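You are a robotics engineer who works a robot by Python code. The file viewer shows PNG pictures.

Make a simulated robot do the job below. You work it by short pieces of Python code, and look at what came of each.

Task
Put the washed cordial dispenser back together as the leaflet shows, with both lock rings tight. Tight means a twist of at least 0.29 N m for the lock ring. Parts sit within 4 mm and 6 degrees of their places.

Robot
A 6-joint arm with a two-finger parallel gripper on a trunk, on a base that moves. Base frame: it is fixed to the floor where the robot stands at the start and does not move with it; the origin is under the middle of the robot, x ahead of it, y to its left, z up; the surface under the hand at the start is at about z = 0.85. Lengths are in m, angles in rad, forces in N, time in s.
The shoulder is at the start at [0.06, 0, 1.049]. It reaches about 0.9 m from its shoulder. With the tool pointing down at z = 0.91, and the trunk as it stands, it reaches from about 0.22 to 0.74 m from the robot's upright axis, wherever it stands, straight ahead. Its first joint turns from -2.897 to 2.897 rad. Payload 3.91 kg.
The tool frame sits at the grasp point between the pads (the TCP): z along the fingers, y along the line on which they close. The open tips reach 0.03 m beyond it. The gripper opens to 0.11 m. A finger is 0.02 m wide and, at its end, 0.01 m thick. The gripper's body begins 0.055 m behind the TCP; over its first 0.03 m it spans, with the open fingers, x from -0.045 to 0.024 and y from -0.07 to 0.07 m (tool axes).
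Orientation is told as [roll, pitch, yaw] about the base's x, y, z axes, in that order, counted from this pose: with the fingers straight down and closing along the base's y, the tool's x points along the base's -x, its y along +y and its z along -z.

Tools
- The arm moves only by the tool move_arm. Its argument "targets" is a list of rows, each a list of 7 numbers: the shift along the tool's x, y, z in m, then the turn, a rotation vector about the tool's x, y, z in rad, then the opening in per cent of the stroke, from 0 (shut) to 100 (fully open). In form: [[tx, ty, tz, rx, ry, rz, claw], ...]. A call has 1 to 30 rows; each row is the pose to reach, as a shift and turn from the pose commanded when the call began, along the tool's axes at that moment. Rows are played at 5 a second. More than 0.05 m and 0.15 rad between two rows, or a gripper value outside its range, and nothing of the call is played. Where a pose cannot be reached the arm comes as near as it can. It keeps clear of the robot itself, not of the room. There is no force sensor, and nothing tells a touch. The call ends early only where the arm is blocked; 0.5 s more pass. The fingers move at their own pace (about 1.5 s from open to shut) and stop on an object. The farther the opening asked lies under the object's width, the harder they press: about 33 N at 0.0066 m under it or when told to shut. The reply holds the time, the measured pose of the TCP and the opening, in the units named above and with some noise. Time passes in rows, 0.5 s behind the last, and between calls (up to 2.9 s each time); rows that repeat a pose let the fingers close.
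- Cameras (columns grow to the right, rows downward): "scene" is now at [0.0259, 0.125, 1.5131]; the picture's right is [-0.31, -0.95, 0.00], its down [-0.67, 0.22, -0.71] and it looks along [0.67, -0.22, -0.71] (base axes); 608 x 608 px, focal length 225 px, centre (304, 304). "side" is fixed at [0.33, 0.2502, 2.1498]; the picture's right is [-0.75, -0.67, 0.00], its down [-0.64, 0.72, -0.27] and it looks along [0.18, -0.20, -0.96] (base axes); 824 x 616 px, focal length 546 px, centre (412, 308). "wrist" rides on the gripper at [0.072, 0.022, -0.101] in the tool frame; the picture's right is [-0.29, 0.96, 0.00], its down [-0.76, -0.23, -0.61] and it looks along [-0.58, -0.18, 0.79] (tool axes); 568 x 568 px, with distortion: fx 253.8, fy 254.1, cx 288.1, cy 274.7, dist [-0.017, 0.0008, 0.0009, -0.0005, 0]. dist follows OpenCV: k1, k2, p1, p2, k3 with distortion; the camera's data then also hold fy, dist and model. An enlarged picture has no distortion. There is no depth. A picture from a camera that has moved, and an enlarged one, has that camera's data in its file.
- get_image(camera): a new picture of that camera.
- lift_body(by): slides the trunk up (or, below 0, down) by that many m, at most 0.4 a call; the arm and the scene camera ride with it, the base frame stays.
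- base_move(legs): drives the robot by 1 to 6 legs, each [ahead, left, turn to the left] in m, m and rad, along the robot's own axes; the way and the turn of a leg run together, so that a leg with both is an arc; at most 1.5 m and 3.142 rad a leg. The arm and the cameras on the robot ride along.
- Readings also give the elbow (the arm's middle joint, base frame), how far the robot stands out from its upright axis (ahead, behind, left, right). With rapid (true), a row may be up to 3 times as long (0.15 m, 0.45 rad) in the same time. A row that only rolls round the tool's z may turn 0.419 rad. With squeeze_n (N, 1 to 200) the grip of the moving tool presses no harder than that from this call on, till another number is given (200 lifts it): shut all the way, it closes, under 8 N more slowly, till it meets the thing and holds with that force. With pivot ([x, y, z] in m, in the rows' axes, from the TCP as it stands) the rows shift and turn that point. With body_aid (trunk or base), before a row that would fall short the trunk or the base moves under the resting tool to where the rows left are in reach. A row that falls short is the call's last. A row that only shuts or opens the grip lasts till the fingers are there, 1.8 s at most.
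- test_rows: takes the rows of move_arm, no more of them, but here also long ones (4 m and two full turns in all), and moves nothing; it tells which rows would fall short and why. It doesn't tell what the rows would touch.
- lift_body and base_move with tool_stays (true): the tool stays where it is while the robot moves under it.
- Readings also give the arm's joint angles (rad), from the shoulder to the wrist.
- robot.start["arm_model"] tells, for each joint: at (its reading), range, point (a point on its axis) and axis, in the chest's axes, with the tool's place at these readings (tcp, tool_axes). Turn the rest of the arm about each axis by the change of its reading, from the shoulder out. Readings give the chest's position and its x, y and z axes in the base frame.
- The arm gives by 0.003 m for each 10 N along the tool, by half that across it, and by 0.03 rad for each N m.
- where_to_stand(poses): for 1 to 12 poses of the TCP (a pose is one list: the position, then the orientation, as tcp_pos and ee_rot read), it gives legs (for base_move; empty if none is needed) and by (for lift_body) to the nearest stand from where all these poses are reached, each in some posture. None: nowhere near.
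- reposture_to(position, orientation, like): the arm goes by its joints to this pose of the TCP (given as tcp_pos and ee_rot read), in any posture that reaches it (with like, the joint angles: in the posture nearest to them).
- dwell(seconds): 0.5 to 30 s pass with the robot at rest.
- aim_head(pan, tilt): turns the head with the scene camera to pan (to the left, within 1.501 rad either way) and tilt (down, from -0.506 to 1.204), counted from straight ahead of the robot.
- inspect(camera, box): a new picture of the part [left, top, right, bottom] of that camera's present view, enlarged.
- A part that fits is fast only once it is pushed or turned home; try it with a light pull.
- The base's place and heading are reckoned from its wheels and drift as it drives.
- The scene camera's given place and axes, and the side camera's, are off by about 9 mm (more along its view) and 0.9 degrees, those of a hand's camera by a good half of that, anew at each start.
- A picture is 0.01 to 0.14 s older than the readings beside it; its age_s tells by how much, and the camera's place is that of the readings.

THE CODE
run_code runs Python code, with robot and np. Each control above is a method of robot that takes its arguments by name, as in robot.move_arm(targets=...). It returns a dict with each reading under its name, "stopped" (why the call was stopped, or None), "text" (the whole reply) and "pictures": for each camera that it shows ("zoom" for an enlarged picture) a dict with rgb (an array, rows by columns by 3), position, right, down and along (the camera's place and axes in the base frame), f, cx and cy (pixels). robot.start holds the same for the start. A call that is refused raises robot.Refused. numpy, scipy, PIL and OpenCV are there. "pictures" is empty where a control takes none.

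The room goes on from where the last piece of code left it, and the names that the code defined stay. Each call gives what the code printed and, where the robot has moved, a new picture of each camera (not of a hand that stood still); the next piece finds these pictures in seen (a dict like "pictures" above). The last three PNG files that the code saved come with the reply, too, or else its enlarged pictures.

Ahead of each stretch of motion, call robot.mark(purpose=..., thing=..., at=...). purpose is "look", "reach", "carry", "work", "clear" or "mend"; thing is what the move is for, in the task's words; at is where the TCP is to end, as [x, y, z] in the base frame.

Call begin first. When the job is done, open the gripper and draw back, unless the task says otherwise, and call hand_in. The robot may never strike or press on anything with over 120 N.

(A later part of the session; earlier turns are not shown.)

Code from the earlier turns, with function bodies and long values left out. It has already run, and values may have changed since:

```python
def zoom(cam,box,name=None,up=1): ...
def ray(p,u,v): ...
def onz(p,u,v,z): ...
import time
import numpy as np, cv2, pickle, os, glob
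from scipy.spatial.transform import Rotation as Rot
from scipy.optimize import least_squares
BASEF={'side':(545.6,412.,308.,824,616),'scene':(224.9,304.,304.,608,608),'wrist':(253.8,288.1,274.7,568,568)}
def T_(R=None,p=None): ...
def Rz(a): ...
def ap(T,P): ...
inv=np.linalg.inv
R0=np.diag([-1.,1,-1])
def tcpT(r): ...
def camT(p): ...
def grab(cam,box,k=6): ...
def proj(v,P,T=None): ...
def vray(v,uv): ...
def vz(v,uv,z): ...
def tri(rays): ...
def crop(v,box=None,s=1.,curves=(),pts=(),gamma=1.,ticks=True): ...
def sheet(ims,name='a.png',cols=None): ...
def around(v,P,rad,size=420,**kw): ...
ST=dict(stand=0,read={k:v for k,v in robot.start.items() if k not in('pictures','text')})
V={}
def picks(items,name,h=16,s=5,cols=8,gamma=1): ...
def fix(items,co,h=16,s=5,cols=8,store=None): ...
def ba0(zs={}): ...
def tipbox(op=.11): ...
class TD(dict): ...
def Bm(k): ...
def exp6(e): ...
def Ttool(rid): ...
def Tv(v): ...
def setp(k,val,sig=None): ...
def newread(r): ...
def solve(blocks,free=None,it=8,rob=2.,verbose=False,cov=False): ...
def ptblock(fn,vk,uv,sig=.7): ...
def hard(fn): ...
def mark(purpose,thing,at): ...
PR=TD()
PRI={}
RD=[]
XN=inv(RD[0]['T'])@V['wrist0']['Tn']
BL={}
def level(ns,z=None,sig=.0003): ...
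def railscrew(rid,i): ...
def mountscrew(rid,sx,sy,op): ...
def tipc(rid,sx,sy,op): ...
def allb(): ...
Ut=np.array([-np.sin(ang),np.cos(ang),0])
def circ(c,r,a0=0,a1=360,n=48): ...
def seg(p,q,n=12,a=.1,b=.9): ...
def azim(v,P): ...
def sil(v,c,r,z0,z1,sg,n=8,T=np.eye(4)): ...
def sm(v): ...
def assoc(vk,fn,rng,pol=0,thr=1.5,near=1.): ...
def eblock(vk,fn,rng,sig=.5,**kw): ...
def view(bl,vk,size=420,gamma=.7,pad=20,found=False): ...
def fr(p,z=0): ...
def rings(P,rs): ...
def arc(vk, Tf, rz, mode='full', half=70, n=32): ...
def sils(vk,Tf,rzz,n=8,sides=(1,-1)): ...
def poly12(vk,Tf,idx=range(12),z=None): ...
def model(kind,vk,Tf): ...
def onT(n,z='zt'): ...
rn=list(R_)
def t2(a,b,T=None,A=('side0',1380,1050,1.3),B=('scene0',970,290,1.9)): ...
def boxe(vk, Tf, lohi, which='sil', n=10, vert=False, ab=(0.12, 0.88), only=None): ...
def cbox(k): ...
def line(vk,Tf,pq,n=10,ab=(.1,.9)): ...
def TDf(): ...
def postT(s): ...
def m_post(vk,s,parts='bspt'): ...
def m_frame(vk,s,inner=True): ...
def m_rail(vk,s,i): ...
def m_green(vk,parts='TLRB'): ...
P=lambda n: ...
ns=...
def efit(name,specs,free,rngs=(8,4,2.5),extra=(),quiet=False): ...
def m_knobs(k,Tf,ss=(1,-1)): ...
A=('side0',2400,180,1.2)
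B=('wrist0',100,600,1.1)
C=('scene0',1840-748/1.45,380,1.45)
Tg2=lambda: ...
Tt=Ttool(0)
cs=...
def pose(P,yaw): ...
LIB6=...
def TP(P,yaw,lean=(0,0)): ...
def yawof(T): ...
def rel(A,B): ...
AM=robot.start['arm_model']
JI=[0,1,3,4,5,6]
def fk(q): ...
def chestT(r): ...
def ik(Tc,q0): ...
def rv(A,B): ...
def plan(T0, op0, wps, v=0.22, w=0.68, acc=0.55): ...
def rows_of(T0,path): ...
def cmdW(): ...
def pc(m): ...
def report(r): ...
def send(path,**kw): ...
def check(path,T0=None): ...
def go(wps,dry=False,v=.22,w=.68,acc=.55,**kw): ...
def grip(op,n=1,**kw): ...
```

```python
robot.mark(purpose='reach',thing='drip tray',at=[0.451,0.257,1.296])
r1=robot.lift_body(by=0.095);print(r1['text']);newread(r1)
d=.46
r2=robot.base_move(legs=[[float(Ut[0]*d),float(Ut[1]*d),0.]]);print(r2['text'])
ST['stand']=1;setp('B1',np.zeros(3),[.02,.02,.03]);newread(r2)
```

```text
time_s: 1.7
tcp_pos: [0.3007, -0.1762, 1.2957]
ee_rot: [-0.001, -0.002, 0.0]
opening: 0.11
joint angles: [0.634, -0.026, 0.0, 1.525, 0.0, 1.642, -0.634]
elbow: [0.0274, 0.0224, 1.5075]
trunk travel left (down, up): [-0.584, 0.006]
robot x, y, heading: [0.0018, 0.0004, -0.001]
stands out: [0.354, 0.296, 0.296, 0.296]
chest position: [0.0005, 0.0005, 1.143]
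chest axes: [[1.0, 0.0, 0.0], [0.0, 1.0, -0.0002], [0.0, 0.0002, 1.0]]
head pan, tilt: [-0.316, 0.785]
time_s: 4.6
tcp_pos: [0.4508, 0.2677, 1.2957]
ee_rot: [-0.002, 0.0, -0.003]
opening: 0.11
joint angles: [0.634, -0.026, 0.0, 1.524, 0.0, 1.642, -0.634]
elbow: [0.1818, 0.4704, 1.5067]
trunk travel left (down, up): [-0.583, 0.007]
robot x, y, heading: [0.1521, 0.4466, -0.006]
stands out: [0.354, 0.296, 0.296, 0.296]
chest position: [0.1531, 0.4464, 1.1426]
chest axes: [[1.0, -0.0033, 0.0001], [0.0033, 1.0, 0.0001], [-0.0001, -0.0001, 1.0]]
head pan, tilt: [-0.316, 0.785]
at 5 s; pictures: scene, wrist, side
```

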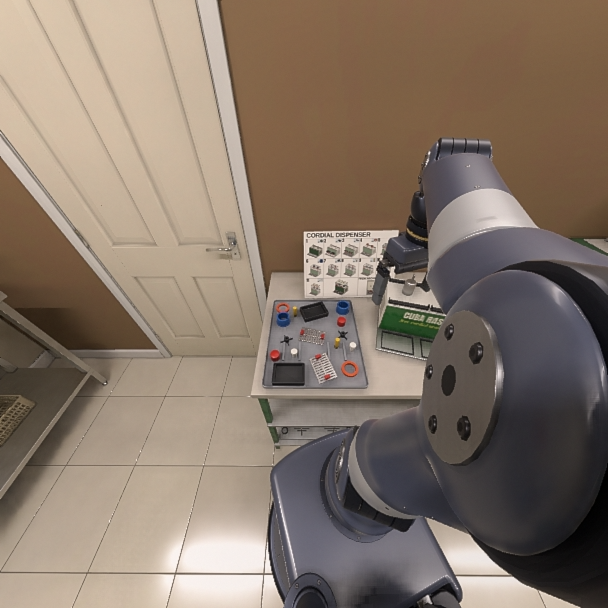

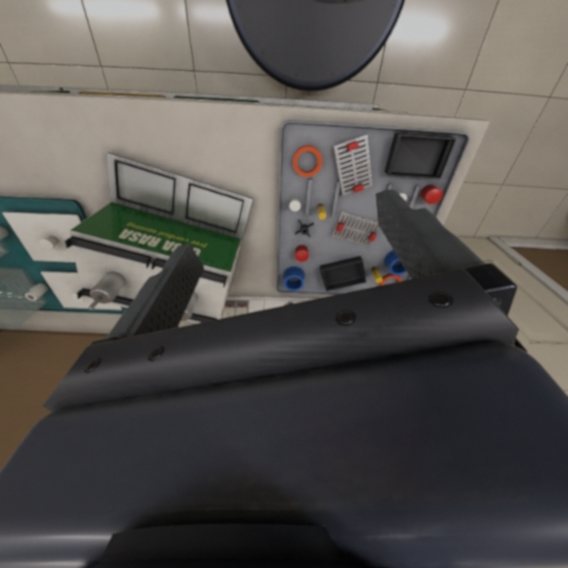

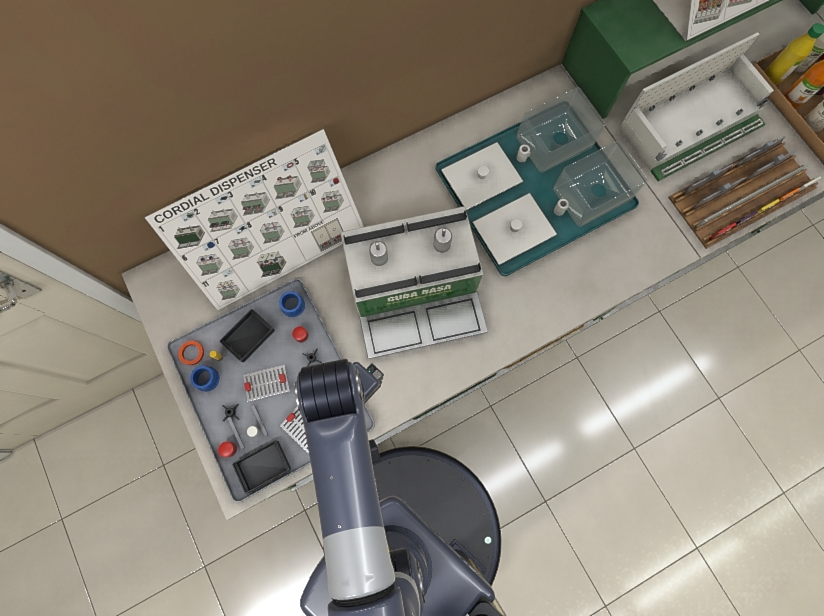

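```python
V['scene1']=grab('scene',[255,225,450,395])
V['wrist1']=grab('wrist',[0,115,470,330],k=5)
print(inv(RD[-1]['T'])@V['wrist1']['Tn']-XN)
print(V['scene1']['Tn'][:3,3]-r2['chest position'],V['scene0']['Tn'][:3,3]-RD[0]['chest position'])
print(Rot.from_matrix(V['scene1']['Tn'][:3,:3]@V['scene0']['Tn'][:3,:3].T).as_rotvec())
def mparts(vk,names): 
    o=[]
    for n in names:
        k=n[:-1]
        if k=='tray': o+=boxe(vk,onT(n,'ztr'),cbox('s_tray'))
        elif n=='grate1': o+=m_knobs(vk,onT(n,'zg'))
        elif n=='grate2': o+=m_knobs(vk,Tg2)
        elif k=='lid': o+=boxe(vk,onT(n,'zl'),cbox('s_lid'))
        else: o+=model(k,vk,onT(n))
    return o
sp=mparts('scene1',rn+['tray1','tray2','grate1','grate2'])
sw=mparts('wrist1',['ring2','wh2','yel2','red2','blue2','imp2','red1','tray2','tray1','grate2'])+m_frame('wrist1',1)+m_frame('wrist1',-1)+m_post('wrist1',-1,'sp')
sheet([crop(V['scene1'],s=.9,curves=[s[1]() for s in sp])],'a.png')
sheet([crop(V['wrist1'],s=.55,curves=[s[1]() for s in sw])],'b.png')
```

```text
[[-0.0023  0.0013 -0.0005 -0.0024]
 [-0.0007 -0.0019 -0.0012  0.0019]
 [-0.0005 -0.0009 -0.0007 -0.0014]
 [ 0.      0.      0.      0.    ]]
[0.0262 0.1254 0.4651] [0.026  0.1261 0.4651]
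[ 0.0003 -0.0001 -0.0034]
at 5 s; pictures: a.png, b.png
```

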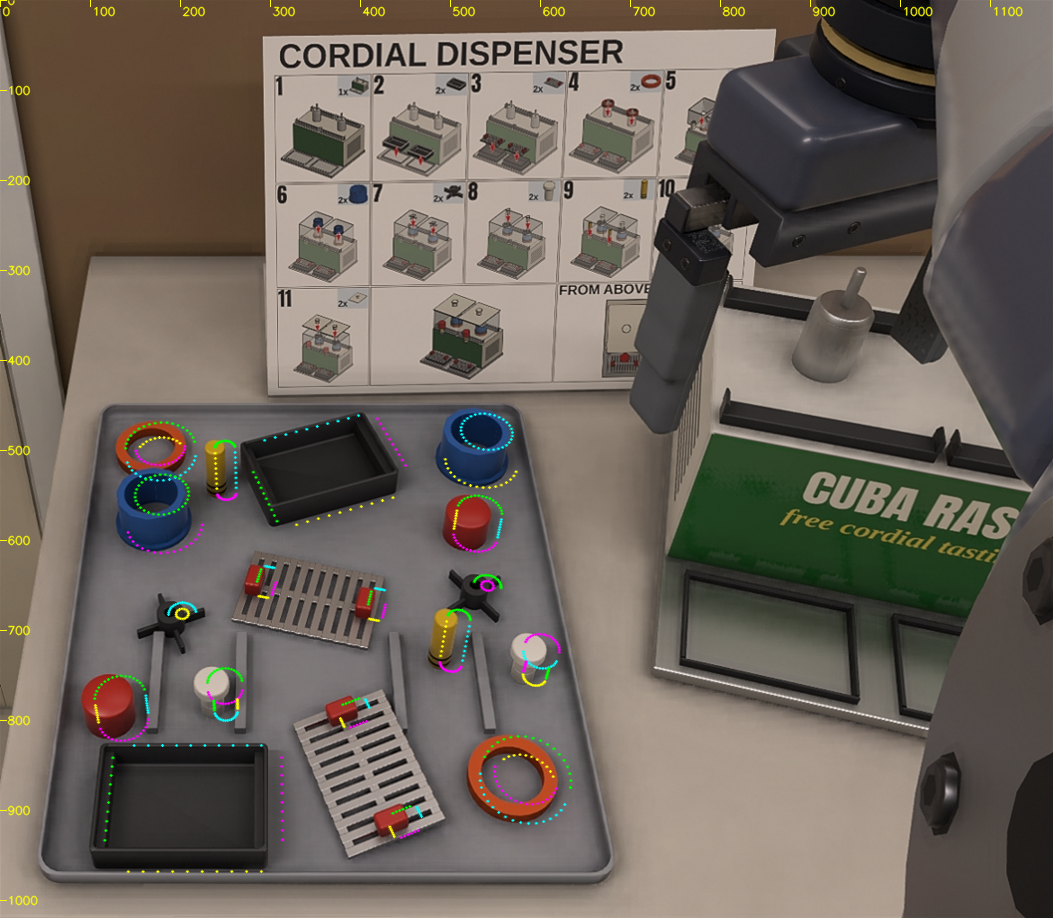

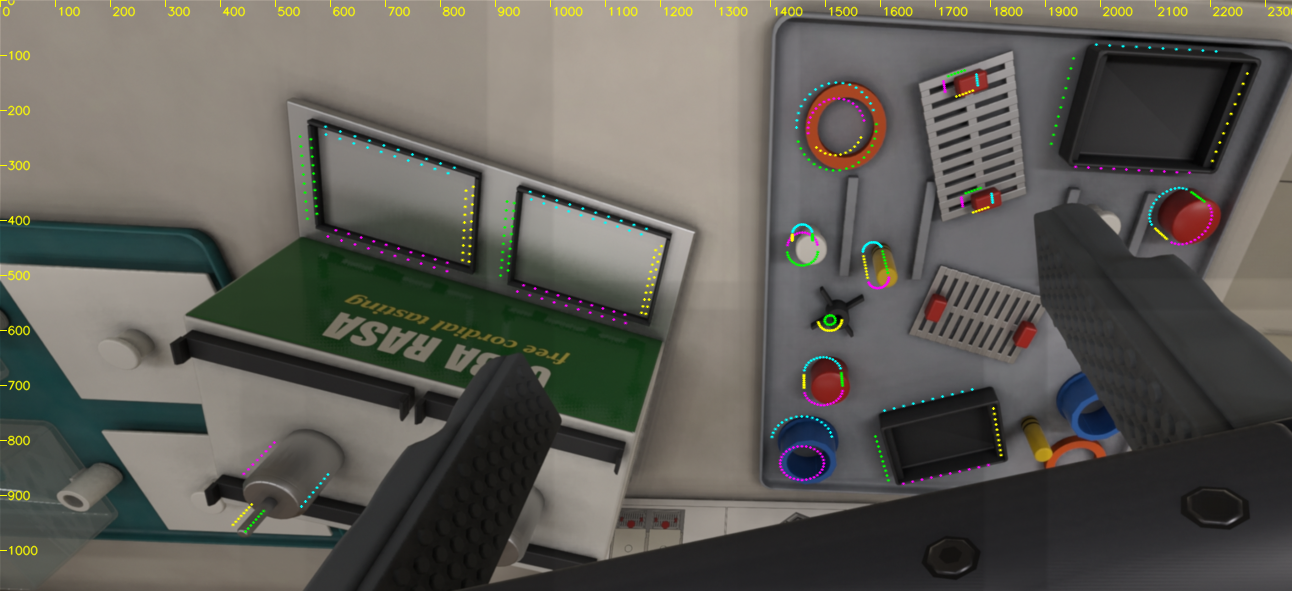

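```python
def avgT(Ts,w=None):
    w=np.ones(len(Ts)) if w is None else np.array(w,float)
    return T_(Rot.from_matrix([T[:3,:3] for T in Ts]).mean(w).as_matrix(),np.average([T[:3,3] for T in Ts],0,w))
def fkT(r): return chestT(r)@fk(np.array(r['joint angles'])[JI])
for r in RD: print(r['T'][:3,3],fkT(r)[:3,3],rel(r['T'],fkT(r)))
print((V['wrist1']['Tn']@inv(XN))[:3,3])
RD[2]['T']=avgT([RD[2]['T'],V['wrist1']['Tn']@inv(XN),fkT(RD[2])])
for i in range(3): PRI['t%d'%i]=(np.zeros(6),np.r_[[.0007]*3,[.0015]*3]);PRI['s%d'%i]=(np.zeros(6),np.r_[[.0008]*3,[.0005]*3])
solve([ptblock(lambda:PR['p_imp2'],'scene1',np.array([474,583])/.9),ptblock(lambda:PR['p_imp1'],'scene1',np.array([171,611])/.9),ptblock(lambda:PR['p_pinL'],'scene1',np.array([861,271])/.9)],['B1'])
print(PR['B1'])
sp+=m_frame('scene1',1)+m_post('scene1',1,'bst')+m_green('scene1','L')
efit('scene1',sp,['B1','s2'],rngs=(5,3,2.5))
efit('wrist1',sw,['t2'],rngs=(6,4,3))
BL['p_imp1']=BL['p_imp1'][:2]
V['side1']=grab('side',[290,345,400,440])
sheet([crop(V['side1'],s=1,gamma=.6)],'a.png')
sheet([crop(V['wrist1'],s=.55,curves=[s[1]() for s in sw])],'b.png')
```

```text
[ 0.2995 -0.1766  1.2012] [ 0.2998 -0.178   1.2005] [-0.0003 -0.0014  0.0007 -0.0007  0.0016 -0.0002]
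[ 0.3007 -0.1762  1.2957] [ 0.3006 -0.1762  1.2955] [ 0.0001  0.      0.0002 -0.0007  0.0016 -0.0002]
[0.4508 0.2677 1.2957] [0.4527 0.2686 1.2954] [-0.0019  0.0009  0.0003 -0.0014 -0.0013  0.0001]
[0.4533 0.2694 1.2972]
[-0.0031 -0.0119  0.0057]
scene1 {'B1': [-0.0027, -0.0097, 0.003], 's2': [0.0, 0.0004, 0.0004, 0.0003, 0.0001, -0.0001]} sd {'B1': [0.9, 0.9, 0.6], 's2': [0.8, 0.6, 0.6, 0.4, 0.4, 0.4]}
    res(0.1px) {'scene1': '1 1 1 1 2 2 2 2 1 1 2 0 2 2 1 2 1 0 6 1 8 10 4 7 3 15 4 6 3 2 3 4 3 3 1 4 1 1 1 3 1 3 1 0 3 4 7 7 2 6 1 3 5 7 1 4 0 2 4 3 1 2 3 3 2 1 0 1 0 1 1 0 1 2 3 2 4 1 3'}
wrist1 {'t2': [0.0001, -0.0, 0.0006, -0.0009, -0.001, -0.0006]} sd {'t2': [0.1, 0.2, 0.1, 0.4, 0.4, 0.2]}
    res(0.1px) {'wrist1': '2 1 4 1 2 4 4 13 11 6 23 5 4 2 2 3 3 3 2 1 3 6 1 5 5 16 1 3 6 1 3 3 2 3 3 0 6 3 3 8 1 4 3 1 1 0 3 2 2 4 4 3 1 0 3 2 4 0 3 4 2'}
at 5 s; pictures: a.png, b.png
```

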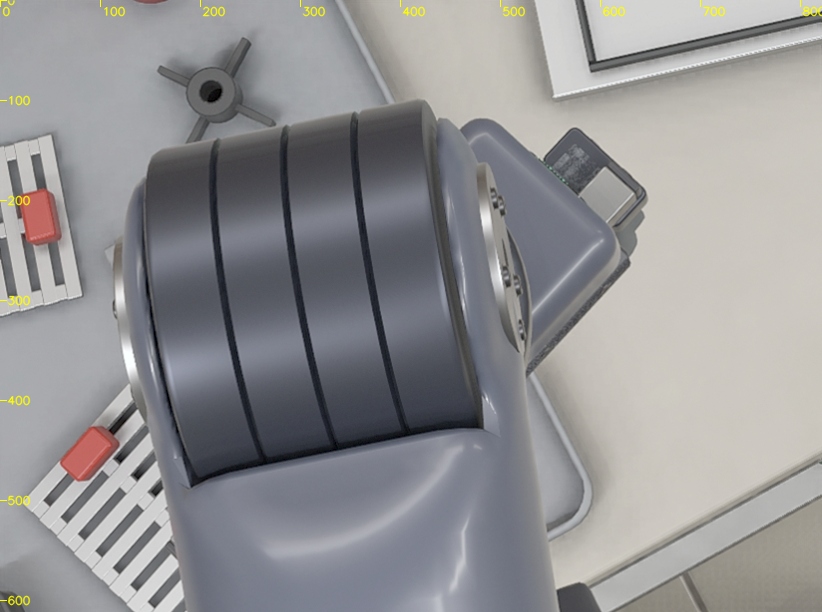

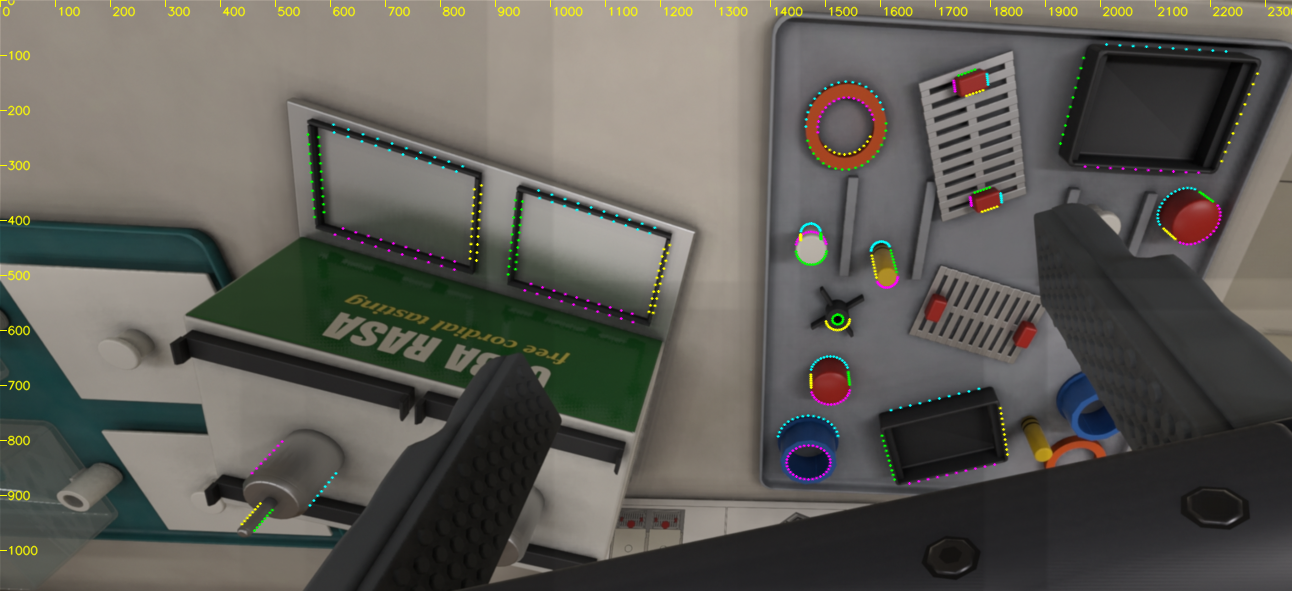

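```python
for k in['zt','zh','zp','ztr','zg','zl']: PRI[k]=(PR[k].copy(),np.array([.01]))
for k in['s_post','s_rail','s_gr']: PRI[k]=(PR[k].copy(),np.ones(len(PR[k]))*.005)
t=time.time();sd_=solve(allb(),it=4,cov=True,verbose=True);print(time.time()-t)
def show(ks):
    for k in ks: print(k,PR[k],np.round(sd_[k]*1000,1) if k in sd_ else '')
show(['side','scene','wrist','B1','t0','t2','s0','s2','D','zt','ztr','zg','zp','zh','tray1','tray2','s_tray','s_fr','p_tabBL','tip'])
setp('tw',[.003],.002)
def m_trayin(vk,Tf,only): return boxe(vk,Tf,lambda:([-PR['s_tray'][0]/2+PR['tw'][0],-PR['s_tray'][1]/2+PR['tw'][0],0],[PR['s_tray'][0]/2-PR['tw'][0],PR['s_tray'][1]/2-PR['tw'][0],PR['s_tray'][2]]),only=only)
bl=efit(None,m_trayin('scene1',onT('tray2','ztr'),['-xT'])+m_trayin('side0',onT('tray2','ztr'),['-xT'])+m_trayin('wrist1',onT('tray2','ztr'),['-xT','+xT']),['tw'],rngs=(3,2))
T2=onT('tray2','ztr')()
cs=[ap(T2,seg([-.045,-.05,z],[-.045,.05,z],10)) for z in(.005,.01,.015)]
sheet([crop(V['scene1'],[30,800,330,1000],s=2,gamma=.5,curves=cs),crop(V['wrist1'],[1900,40,2350,340],s=1.33,gamma=.5,curves=cs)],'a.png')
```

```text
486.7626281103787 4347 0.00781463233308011
440.05440467306823 4347 0.00041924165206820216
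437.7219141369639 4347 0.00038437521071855773
437.1606708039511 4347 0.00018980965095228975
10.023070573806763
side [ 0.0024  0.0017 -0.0117 -0.003  -0.0004 -0.0082] [1.2 1.  2.3 0.7 0.7 2.1]
scene [-0.0058  0.0068  0.021  -0.0008  0.008   0.013 ] [1.2 1.  1.5 0.6 1.6 1.5]
wrist [ 0.0039  0.0037 -0.0004 -0.0015  0.0033 -0.0112] [0.2 0.6 1.  1.1 1.5 1.6]
B1 [-0.0025 -0.0091  0.0032] [1.2 1.1 0.7]
t0 [-0.0001 -0.0001 -0.     -0.      0.0007  0.    ] [0.6 0.6 0.5 1.1 1.1 1.1]
t2 [ 0.     -0.      0.     -0.0004 -0.0006 -0.0002] [0.6 0.6 0.5 1.  1.1 1.1]
s0 [-0.0001  0.     -0.0001 -0.0002 -0.0001  0.0002] [0.7 0.6 0.6 0.4 0.5 0.5]
s2 [-0.      0.0002  0.0002  0.0002  0.0001 -0.0001] [0.7 0.7 0.6 0.4 0.5 0.5]
D [ 0.6293 -0.0817 -0.6114] [0.8 0.9 2.1]
zt [0.8545] [0.9]
ztr [0.8556] [0.9]
zg [0.8563] [1.3]
zp [0.8635] [0.9]
zh [1.0002] [0.9]
tray1 [0.8096 0.3078 0.0131] [1.4 1.4 2.9]
tray2 [ 0.5621  0.4948 -0.3355] [1.5 1.4 2.7]
s_tray [0.0743 0.1095 0.024 ] [0.2 0.2 0.2]
s_fr [-0.1455  0.0834  0.1182  0.0069  0.0034] [0.3 0.2 0.2 0.2 0.1]
p_tabBL [1.1694 0.4131 0.85  ] [2.1 2.1 1.4]
tip [0.0097 0.0005 0.0302] [0.2 0.3 0.9]
None {'tw': [0.0019]} sd {'tw': [0.1]}
    res(0.1px) {'scene1': '1', 'side0': '0', 'wrist1': '5 5'}
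at 5 s; pictures: a.png
```

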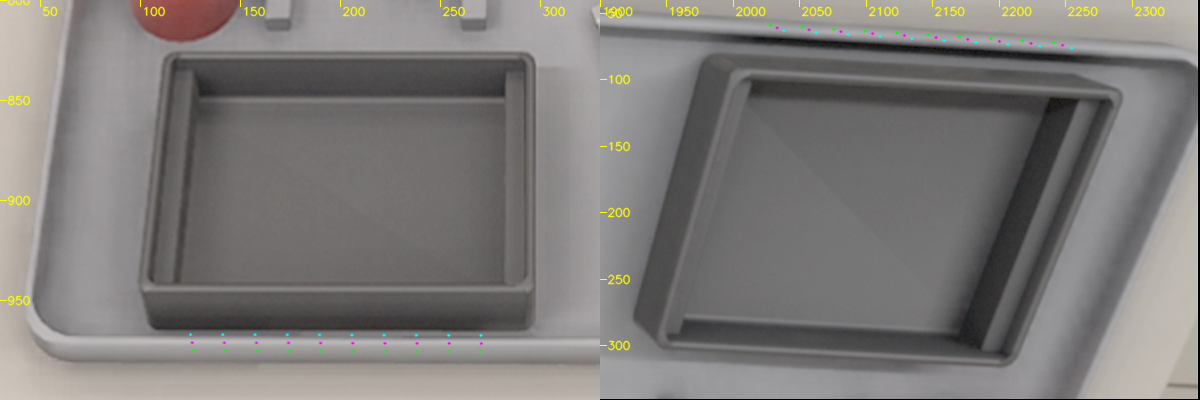

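```python
Tn_=RD[2]['T']@exp6(PR['t2']);ST['cmd']=TP(Tn_[:3,3],-.0033)
def wallgrasp(n,ztip):
    T=onT(n,'ztr')();P=ap(T,[-PR['s_tray'][0]/2+.0015,0,0]);P[2]=ztip+.03;return TP(P,PR[n][2]+np.pi/2)
def up(T,dz,dx=0,dy=0): return T_(p=[dx,dy,dz])@T
Gp=wallgrasp('tray1',PR['ztr'][0]+.009)
mark('reach','drip tray',Gp[:3,3])
r=go([dict(T=up(Gp,.11),op=pc(.026),r=.07),dict(T=up(Gp,.04))])
def wshot(name,box=(130,120,430,330),k=5):
    v=grab('wrist',box,k);V[name]=v;r=RD[ST['rid']]
    if 'avg' not in r:
        Tw=v['Tn']@inv(XN);r['T0']=r['T'];r['Tw']=Tw;r['T']=avgT([r['T'],Tw,fkT(r)]);r['avg']=1
        PRI['t%d'%ST['rid']]=(np.zeros(6),np.r_[[.0006]*3,[.0012]*3]);PRI['s%d'%ST['rid']]=(np.zeros(6),np.r_[[.0008]*3,[.0005]*3])
        if 'cmd' in r: print('  vs cmd (mm): read',np.round((r['T0'][:3,3]-r['cmd'][:3,3])*1e3,1),'cam',np.round((Tw[:3,3]-r['cmd'][:3,3])*1e3,1),'fk',np.round((fkT(r)[:3,3]-r['cmd'][:3,3])*1e3,1),'rot',np.round(Rot.from_matrix(r['T'][:3,:3]@r['cmd'][:3,:3].T).as_rotvec()*1e3,1))
    return v
def shot(name,cam,Ps,pad=.04,k=6):
    f0,cx0,cy0,W,H=BASEF[cam];ref=V['side0'] if cam=='side' else None
    Tn=V['side0']['Tn'] if cam=='side' else camT(ST['last']['pictures']['scene']) if 'scene' in ST['last']['pictures'] else camT(robot.get_image(camera='scene')['pictures']['scene'])
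    v=dict(cam=cam,f=f0,cx=cx0,cy=cy0,Tn=Tn,rid=ST['rid']);Ps=np.atleast_2d(Ps)
    uv=proj(v,np.vstack([Ps+d for d in np.vstack([np.eye(3),-np.eye(3)])*pad]))
    V[name]=grab(cam,[*uv.min(0),*uv.max(0)],k);return V[name]
wshot('w3',(20,60,520,340),4)
sw=mparts('w3',['tray1','grate1','yel1','blue1','ring1','imp1','wh1','red1'])
sheet([crop(V['w3'],s=.6,curves=[s[1]() for s in sw],gamma=.7)],'a.png')
```

```text
rows 16 qmin [ 0.23 -0.01  1.03 -0.    1.03 -1.81  0.  ] qmax [ 0.62   1.085  1.547 -0.     1.627 -0.651  0.   ] dq [0.05 0.09 0.08 0.   0.07 0.12]
t=8.6 stop: None tcp [0.7747 0.3079 0.933 ] yaw 91.0 op 0.0259 | read-cmd mm [ 0.7  0.6 -1.6] mrad [-3.  -1.   4.3] q [0.23, 1.09, 0.0, 1.03, -0.0, 1.02, -1.81] chest z 1.143
  vs cmd (mm): read [ 0.7  0.6 -1.6] cam [1.1 1.3 1.1] fk [ 1.4  0.2 -0.8] rot [-1.7  0.   3.8]
at 9 s; pictures: scene, wrist, side, a.png
```

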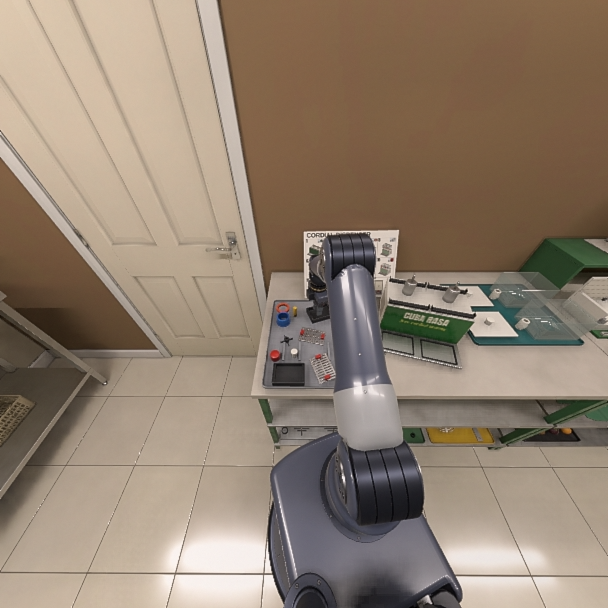

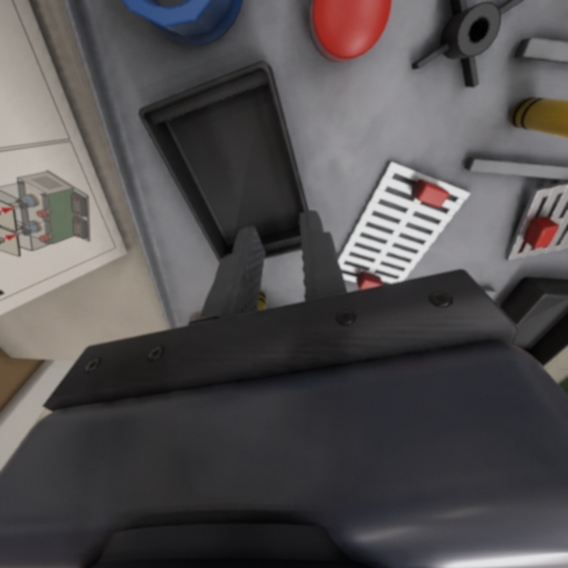

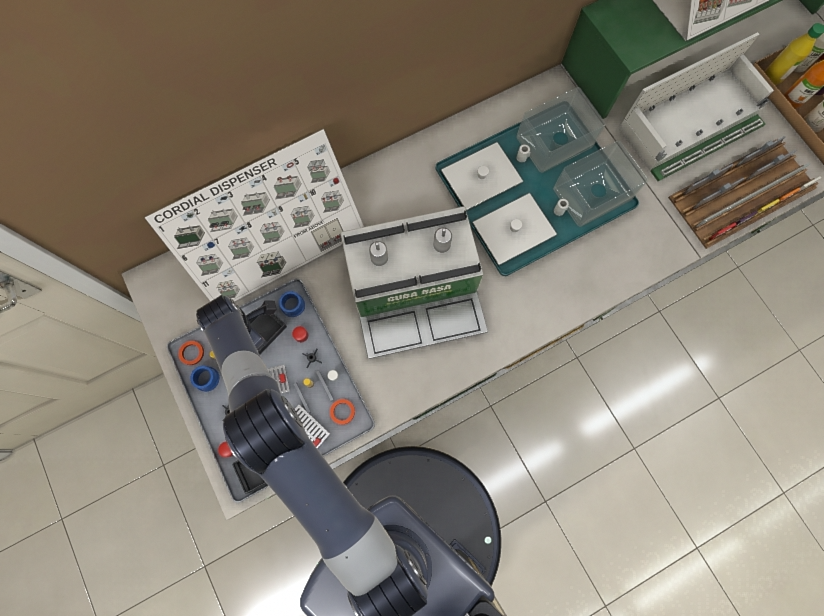

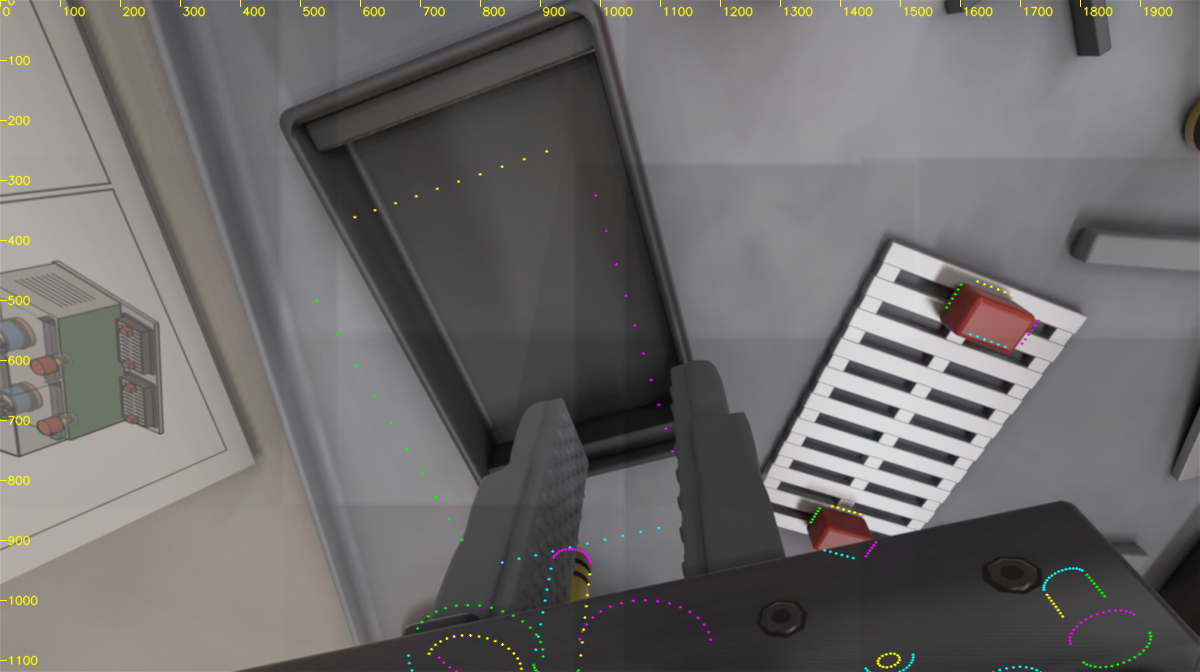

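```python
shot('side3','side',[[.81,.3,.87],[.79,.18,.87],[.82,.42,.87]],.06)
shot('scene3','scene',[[.81,.3,.87],[.82,.42,.9]],.06)
sheet([crop(V['side3'],s=.75,gamma=.6,curves=[s[1]() for s in mparts('side3',['tray1','blue2','red2','yel1'])])],'a.png')
sheet([crop(V['scene3'],s=1.2,gamma=.6,curves=[s[1]() for s in mparts('scene3',['tray1','yel1','blue1'])])],'b.png')
```

```text
at 9 s; pictures: a.png, b.png
```

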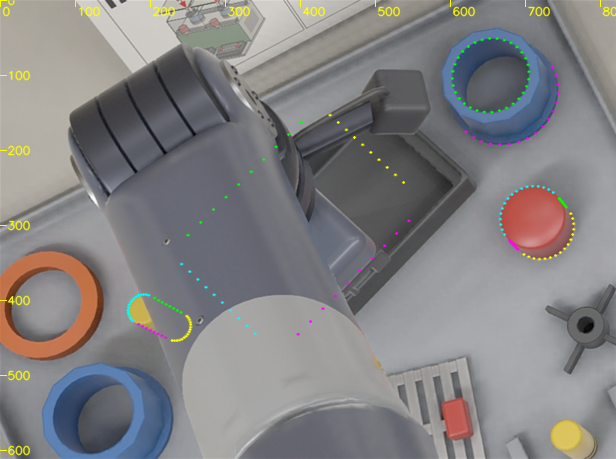

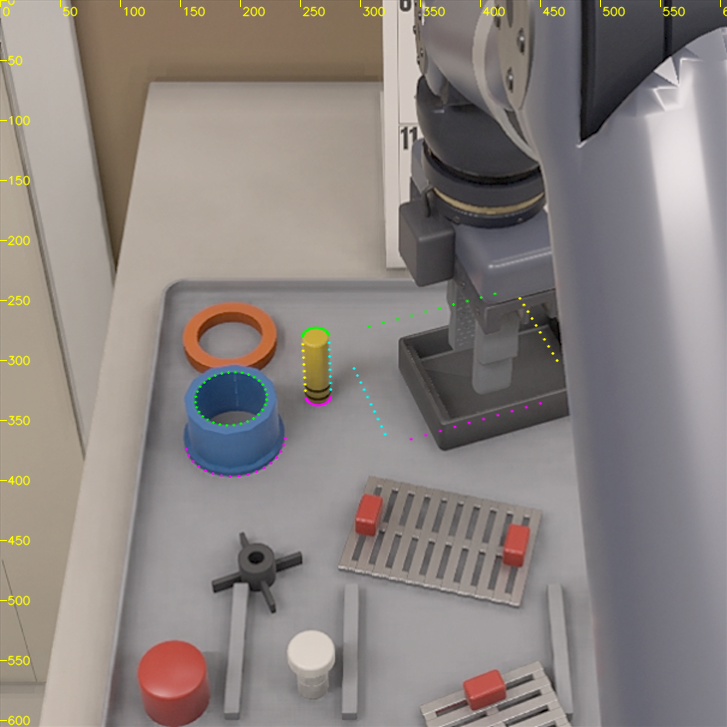

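```python
def retire(name):
    # keep old sightings of a moved part under another name
    pass
PR['tray1b']=PR['tray1'].copy()
a=vz(V['w3'],np.array([281,117])/.6,.8795);b=vz(V['w3'],np.array([483,482])/.6,.8795);print(a,b,np.linalg.norm(a-b))
e=b-a;yaw=np.arctan2(e[1],e[0])-np.pi/2;c=(a+b)/2-Rz(yaw)@[.037,0,0];setp('tray1b',[c[0],c[1],yaw],[.02,.02,.2]);print(PR['tray1b'])
wshot('w3',(100,0,568,300),4)
Tf=onT('tray1b','ztr')
spT=boxe('w3',Tf,cbox('s_tray'),only=['+xT'])+boxe('w3',Tf,cbox('s_tray'),only=['-yB'])+boxe('w3',Tf,cbox('s_tray'),only=['-xT'],ab=(.1,.55))+boxe('side3',Tf,cbox('s_tray'),only=['-xB'],ab=(.08,.6))+boxe('side3',Tf,cbox('s_tray'),only=['-yB'],ab=(.08,.45))+boxe('scene3',Tf,cbox('s_tray'),only=['-xB'],ab=(.3,.9))+boxe('scene3',Tf,cbox('s_tray'),only=['+yT'])
sw=m_knobs('w3',onT('grate1','zg'),(-1,))+boxe('w3',onT('grate1','zg'),cbox('s_grate'),only=['+xT','-yT'])+mparts('w3',['red2','imp2'])+[arc('w3',onT('blue2'),lambda:(PR['s_blue'][3],0),(-20,60))]
rid=ST['rid']
efit('w3',sw,['t%d'%rid],rngs=(12,6,4))
efit('sc3',mparts('scene3',['yel1','blue1','imp1','wh1','grate1']),['s%d'%rid],rngs=(4,2.5))
efit('tray1b',spT,['tray1b'],rngs=(10,5,3))
sheet([crop(V['w3'],s=.65,curves=[s[1]() for s in sw+spT if s[0]=='w3'],gamma=.7)],'a.png')
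print(Ttool(rid)[:3,3],cmdW()[:3,3])
```

```text
[0.8319 0.2296 0.8795] [0.8295 0.3301 0.8795] 0.10052798804124664
[0.7937 0.2789 0.0242]
w3 {'t3': [0.0001, 0.0006, -0.0012, 0.0009, 0.001, -0.0019]} sd {'t3': [0.1, 0.1, 0.1, 1.0, 0.9, 0.6]}
    res(0.1px) {'w3': '8 3 7 16 6 21 17 25 4 - 23 22 17'}
sc3 {'s3': [0.0004, -0.0001, -0.0003, -0.0001, 0.0, -0.0001]} sd {'s3': [0.4, 0.4, 0.6, 0.4, 0.4, 0.4]}
    res(0.1px) {'scene3': '1 6 4 7 1 1 1 2 2 3 2 1 1 1 2 3 15 1 2 0 4'}
tray1b {'tray1b': [0.794, 0.2787, 0.0242]} sd {'tray1b': [0.1, 0.1, 2.3]}
    res(0.1px) {'w3': '24 2 5', 'side3': '11 7', 'scene3': '5 3'}
[0.7745 0.308  0.9353] [0.774  0.3074 0.9346]
at 9 s; pictures: a.png
```

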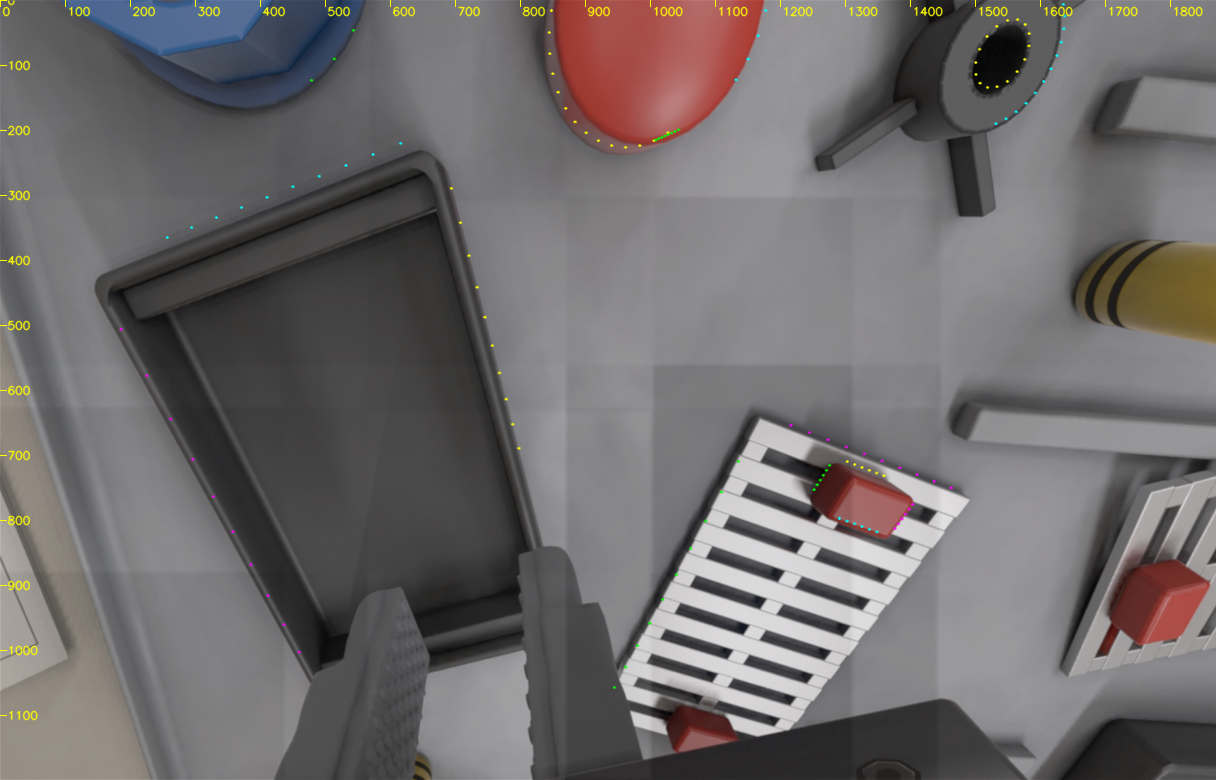

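```python
def reassoc(name,rng,**kw):
    BL[name]=[eblock(b.vk,b.fn,rng,sig=b.sc*b.w,**kw) if hasattr(b,'q') else b for b in BL[name]]
def resid(name):
    print(name,' '.join('%s:%.1f'%(b.vk[:2],np.median(b())*b.w) if len(b.q) else '-' for b in BL[name] if hasattr(b,'q')))
sw=m_knobs('w3',onT('grate1','zg'),(-1,))+boxe('w3',onT('grate1','zg'),cbox('s_grate'),only=['+xT','-yT'])+[arc('w3',onT('red2'),lambda:(PR['s_red'][0],0),(-55,55)),arc('w3',onT('red2'),lambda:(PR['s_red'][0],PR['s_red'][1]),(105,150))]+mparts('w3',['imp2'])+[arc('w3',onT('blue2'),lambda:(PR['s_blue'][3],0),(-60,60),n=60),arc('w3',onT('yel2'),lambda:(PR['s_yel'][0],0),'near')]+sils('w3',onT('yel2'),lambda:(PR['s_yel'][0],0.003,.02))
BL['w3']=[eblock(s[0],s[1],14,sig=1.5,near=.5) for s in sw];resid('w3')
BL['tray1b']=[eblock(s[0],s[1],14 if s[0]=='w3' else 4,sig=1.5 if s[0]=='w3' else .5,near=.5) for s in spT];resid('tray1b')
sheet([crop(V['w3'],s=.65,curves=[s[1]() for s in sw+spT if s[0]=='w3'],pts=np.vstack([b.q for b in BL['w3']+BL['tray1b'] if b.vk=='w3']),gamma=.7)],'a.png')
sd_=solve(allb(),it=5,cov=True)
resid('w3');resid('tray1b')
show(['side','scene','wrist','B1','t0','t2','t3','s3','D','zt','ztr','zg','zp','zh','tray1b','s_tray','s_red','tip'])
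```

```text
w3 w3:-1.8 w3:0.3 w3:0.7 w3:-13.7 w3:-1.0 w3:6.7 w3:0.7 w3:3.6 w3:-0.0 w3:-1.0 w3:-5.2 w3:3.0 w3:-7.7 w3:-5.2
tray1b w3:-8.9 w3:8.4 w3:0.1 si:-1.1 si:-1.3 sc:-0.6 sc:-0.2
w3 w3:-1.9 w3:0.1 w3:-3.9 w3:-18.7 w3:-1.4 w3:1.3 w3:6.4 w3:1.8 w3:-0.1 w3:-0.9 w3:-0.3 w3:4.0 w3:-2.6 w3:0.1
tray1b w3:-2.6 w3:2.7 w3:5.3 si:-0.5 si:-0.3 sc:-0.1 sc:0.0
side [ 0.0021  0.0017 -0.0131 -0.0032 -0.0006 -0.009 ] [1.  1.  1.9 0.6 0.6 1.8]
scene [-0.0059  0.0065  0.0201 -0.0011  0.0073  0.0124] [1.1 0.9 1.3 0.6 1.3 1.3]
wrist [ 0.0038  0.0039 -0.0009 -0.0012  0.0038 -0.0114] [0.2 0.6 0.9 1.1 1.3 1.4]
B1 [-0.0029 -0.0088  0.0031] [1.1 1.  0.7]
t0 [-0.0001 -0.0001  0.0001  0.0001  0.0006 -0.0003] [0.6 0.6 0.4 1.  1.  1. ]
t2 [-0.0003  0.0003  0.0001 -0.0002 -0.0009 -0.0007] [0.5 0.5 0.5 0.9 1.  0.9]
t3 [ 0.0002  0.0003 -0.0002 -0.0003  0.0002  0.0003] [0.5 0.5 0.5 1.1 1.1 0.9]
s3 [ 0.0002 -0.0002 -0.0002 -0.0001 -0.     -0.    ] [0.6 0.6 0.6 0.4 0.4 0.4]
D [ 0.6296 -0.0812 -0.6105] [0.7 0.8 1.9]
zt [0.8544] [0.9]
ztr [0.8557] [0.9]
zg [0.8559] [1.3]
zp [0.8633] [0.9]
zh [1.0002] [0.9]
tray1b [0.7945 0.2795 0.0277] [1.1 1.1 3.7]
s_tray [0.0747 0.1097 0.0236] [0.2 0.2 0.2]
s_red [0.0172 0.0263] [0.  0.2]
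tip [0.0098 0.0005 0.03  ] [0.2 0.3 0.9]
at 9 s; pictures: a.png
```

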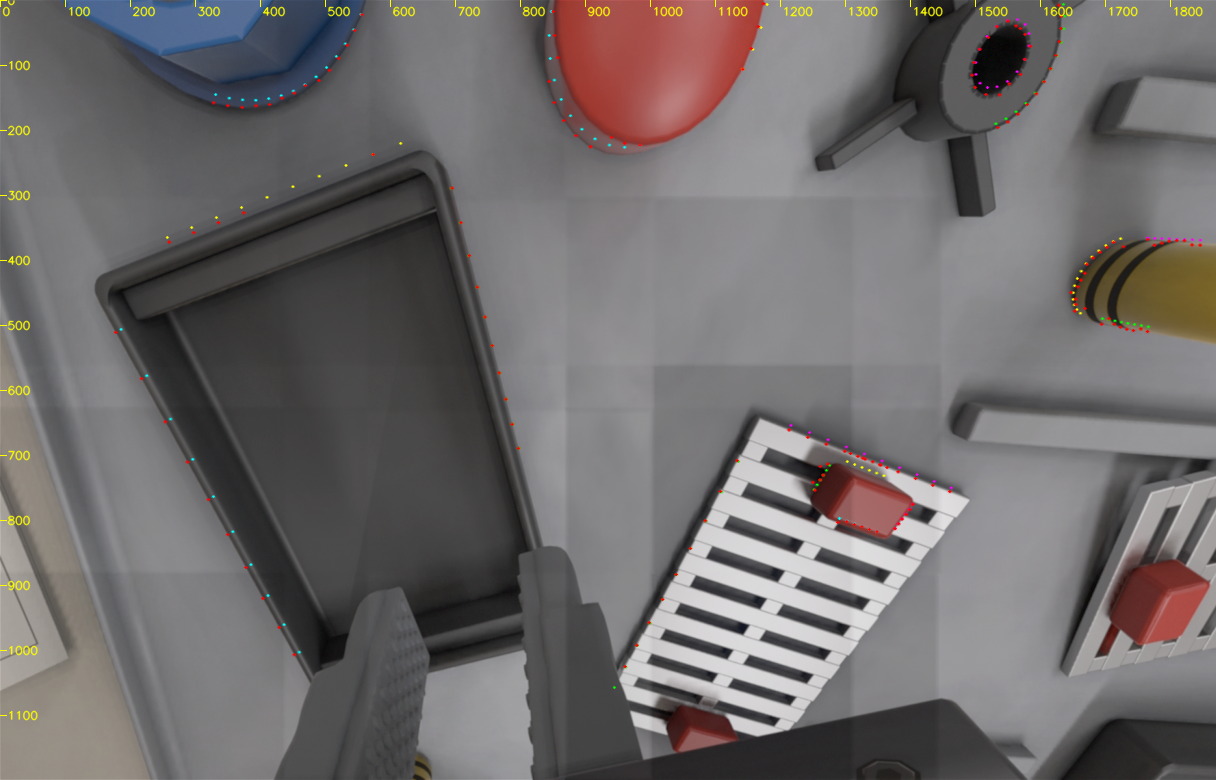

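```python
LIB7=r'''
def ppm(vk,fn):
    v=V[vk];return v['f']/ap(inv(Tv(v)),fn().mean(0))[2]/1000
def eb(vk,fn,mm,smm=.15,**kw):
    k=ppm(vk,fn);kw.setdefault('thr',1.0);kw.setdefault('near',.7)
    b=eblock(vk,fn,max(2.,np.round(mm*k*2)/2),sig=np.hypot(.4,smm*k),**kw);b.k=k;b.kw=dict(kw,smm=smm);return b
def fit(name,specs,free,mm=(2.,1.,.6),extra=(),quiet=False):
    for m in mm:
        bl=[eb(s[0],s[1],m,**(s[2] if len(s)>2 else {})) for s in specs]+list(extra)
        sc=[getattr(b,'sc',1) for b in bl]
        for b in bl:
            if hasattr(b,'q'): b.sc*=max(1,m/.6)
        sd=solve(bl,free,it=6,rob=1.5,cov=True)
        for b,s in zip(bl,sc): b.sc=s
    if name: BL[name]=bl
    if not quiet:
        print(name,{k:(np.round(PR[k],4).tolist()) for k in sd},'sd',{k:np.round(x*1000,1).tolist() for k,x in sd.items()});resid(bl)
    return bl
def resid(bl):
    d={}
    for b in (BL[bl] if isinstance(bl,str) else bl):
        if hasattr(b,'q'): d.setdefault(b.vk,[]).append('%d'%round(10*np.median(b())*b.w/(b.k if hasattr(b,'k') else ppm(b.vk,b.fn))) if len(b.q)>b.n*.3 else '_')
    print('    res(0.1mm)',{k:' '.join(x) for k,x in d.items()})
def refit(name,mm=.6): BL[name]=[eb(b.vk,b.fn,mm,**getattr(b,'kw',{})) if hasattr(b,'q') else b for b in BL[name]]
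def over(vk,specs,s=None,gamma=.7,box=None,extra=(),W=1000):
    v=V[vk];cs=[(x[1] if isinstance(x,tuple) else x.fn)() for x in specs if (x[0] if isinstance(x,tuple) else getattr(x,'vk',None))==vk]+list(extra)
    H_,W_=v['rgb'].shape[:2]
    if box=='auto':
        uv=proj(v,np.vstack(cs));box=[max(0,uv[:,0].min()-40),max(0,uv[:,1].min()-40),min(W_,uv[:,0].max()+40),min(H_,uv[:,1].max()+40)]
    box=box or [0,0,W_,H_];s=s or W/max(box[2]-box[0],(box[3]-box[1])*1.25)
    return crop(v,box,s=s,curves=cs,gamma=gamma)
def shift(Tcur,Twant): return Twant@inv(Tcur)@cmdW()
'''
exec(LIB7);open('lib7.py','w').write(LIB7)
sw=[s for i,s in enumerate(sw) if i!=3]
for rep in range(2):
    fit('w3',sw,['t3'],mm=(1.5,1),quiet=rep==0);fit('tray1b',spT,['tray1b'],mm=(1.5,1),quiet=rep==0)
    sd_=solve(allb(),it=3,cov=True)
show(['wrist','B1','t3','tray1b'])
Gp=wallgrasp('tray1b',PR['zt'][0]+.009);print(Gp[:3,3],Ttool(3)[:3,3],cmdW()[:3,3])
sheet([over('w3',sw+spT,extra=[ap(Gp,c) for c in tipbox(.026)],W=1100)],'a.png')
```

```text
w3 {'t3': [0.0002, 0.0004, -0.0002, 0.0003, 0.0001, 0.0004]} sd {'t3': [0.1, 0.1, 0.2, 1.0, 1.0, 0.5]}
    res(0.1mm) {'w3': '0 0 -9 -2 0 -2 0 0 0 0 0 -2 4'}
tray1b {'tray1b': [0.7946, 0.2808, 0.0176]} sd {'tray1b': [0.1, 0.1, 2.3]}
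    res(0.1mm) {'w3': '-1 1 9', 'side3': '-3 _', 'scene3': '0 -10'}
wrist [ 0.0039  0.0039 -0.0009 -0.0013  0.0037 -0.0114] [0.2 0.6 0.9 1.1 1.3 1.4]
B1 [-0.0031 -0.0088  0.0032] [1.1 1.  0.7]
t3 [ 0.0003  0.0003 -0.0002 -0.0001  0.0001  0.0007] [0.5 0.5 0.4 1.1 1.1 0.9]
tray1b [0.7945 0.2807 0.0176] [1.1 1.1 3.1]
[0.7588 0.2801 0.8934] [0.7741 0.3081 0.9343] [0.7733 0.3077 0.9346]
at 9 s; pictures: a.png
```

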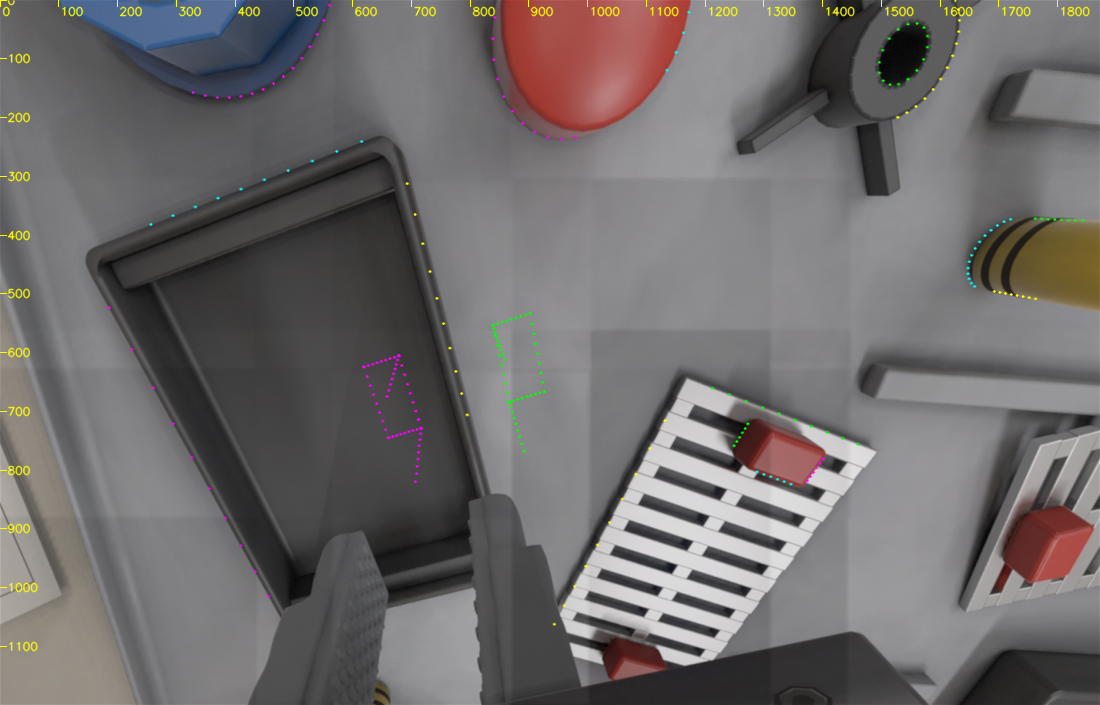

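```python
Gc=shift(Ttool(3),Gp)
mark('reach','drip tray',Gp[:3,3])
go([dict(T=up(Gc,.032),r=.012),dict(T=Gc,v=.08)],v=.12)
r=grip(0)
wshot('w4',(130,50,420,320),4)
rid=ST['rid']
Tf=onT('tray1b','ztr')
sheet([over('w4',boxe('w4',Tf,cbox('s_tray'))+m_knobs('w4',onT('grate1','zg')),W=900)],'a.png')
```

```text
rows 5 qmin [ 0.24  1.08  1.05  0.    0.93 -1.87  0.  ] qmax [ 0.283  1.139  1.073  0.003  1.013 -1.826  0.   ] dq [0.03 0.03 0.02 0.   0.02 0.03]
t=10.1 stop: None tcp [0.7568 0.2801 0.895 ] yaw 91.0 op 0.0259 | read-cmd mm [-1.3  0.5  1.3] mrad [-4.8 -0.9  2.8] q [0.28, 1.14, 0.0, 1.07, -0.0, 0.94, -1.87] chest z 1.143
t=10.8 stop: None tcp [0.757  0.2804 0.895 ] yaw 91.0 op 0.002 | read-cmd mm [-1.1  0.7  1.3] mrad [-4.9  1.1  2.8] q [0.28, 1.14, 0.0, 1.06, -0.0, 0.94, -1.87] chest z 1.143
  vs cmd (mm): read [-1.1  0.7  1.3] cam [0.  0.3 3. ] fk [0.2 0.4 0.1] rot [-3.4  2.   2.8]
at 11 s; pictures: scene, wrist, side, a.png
```

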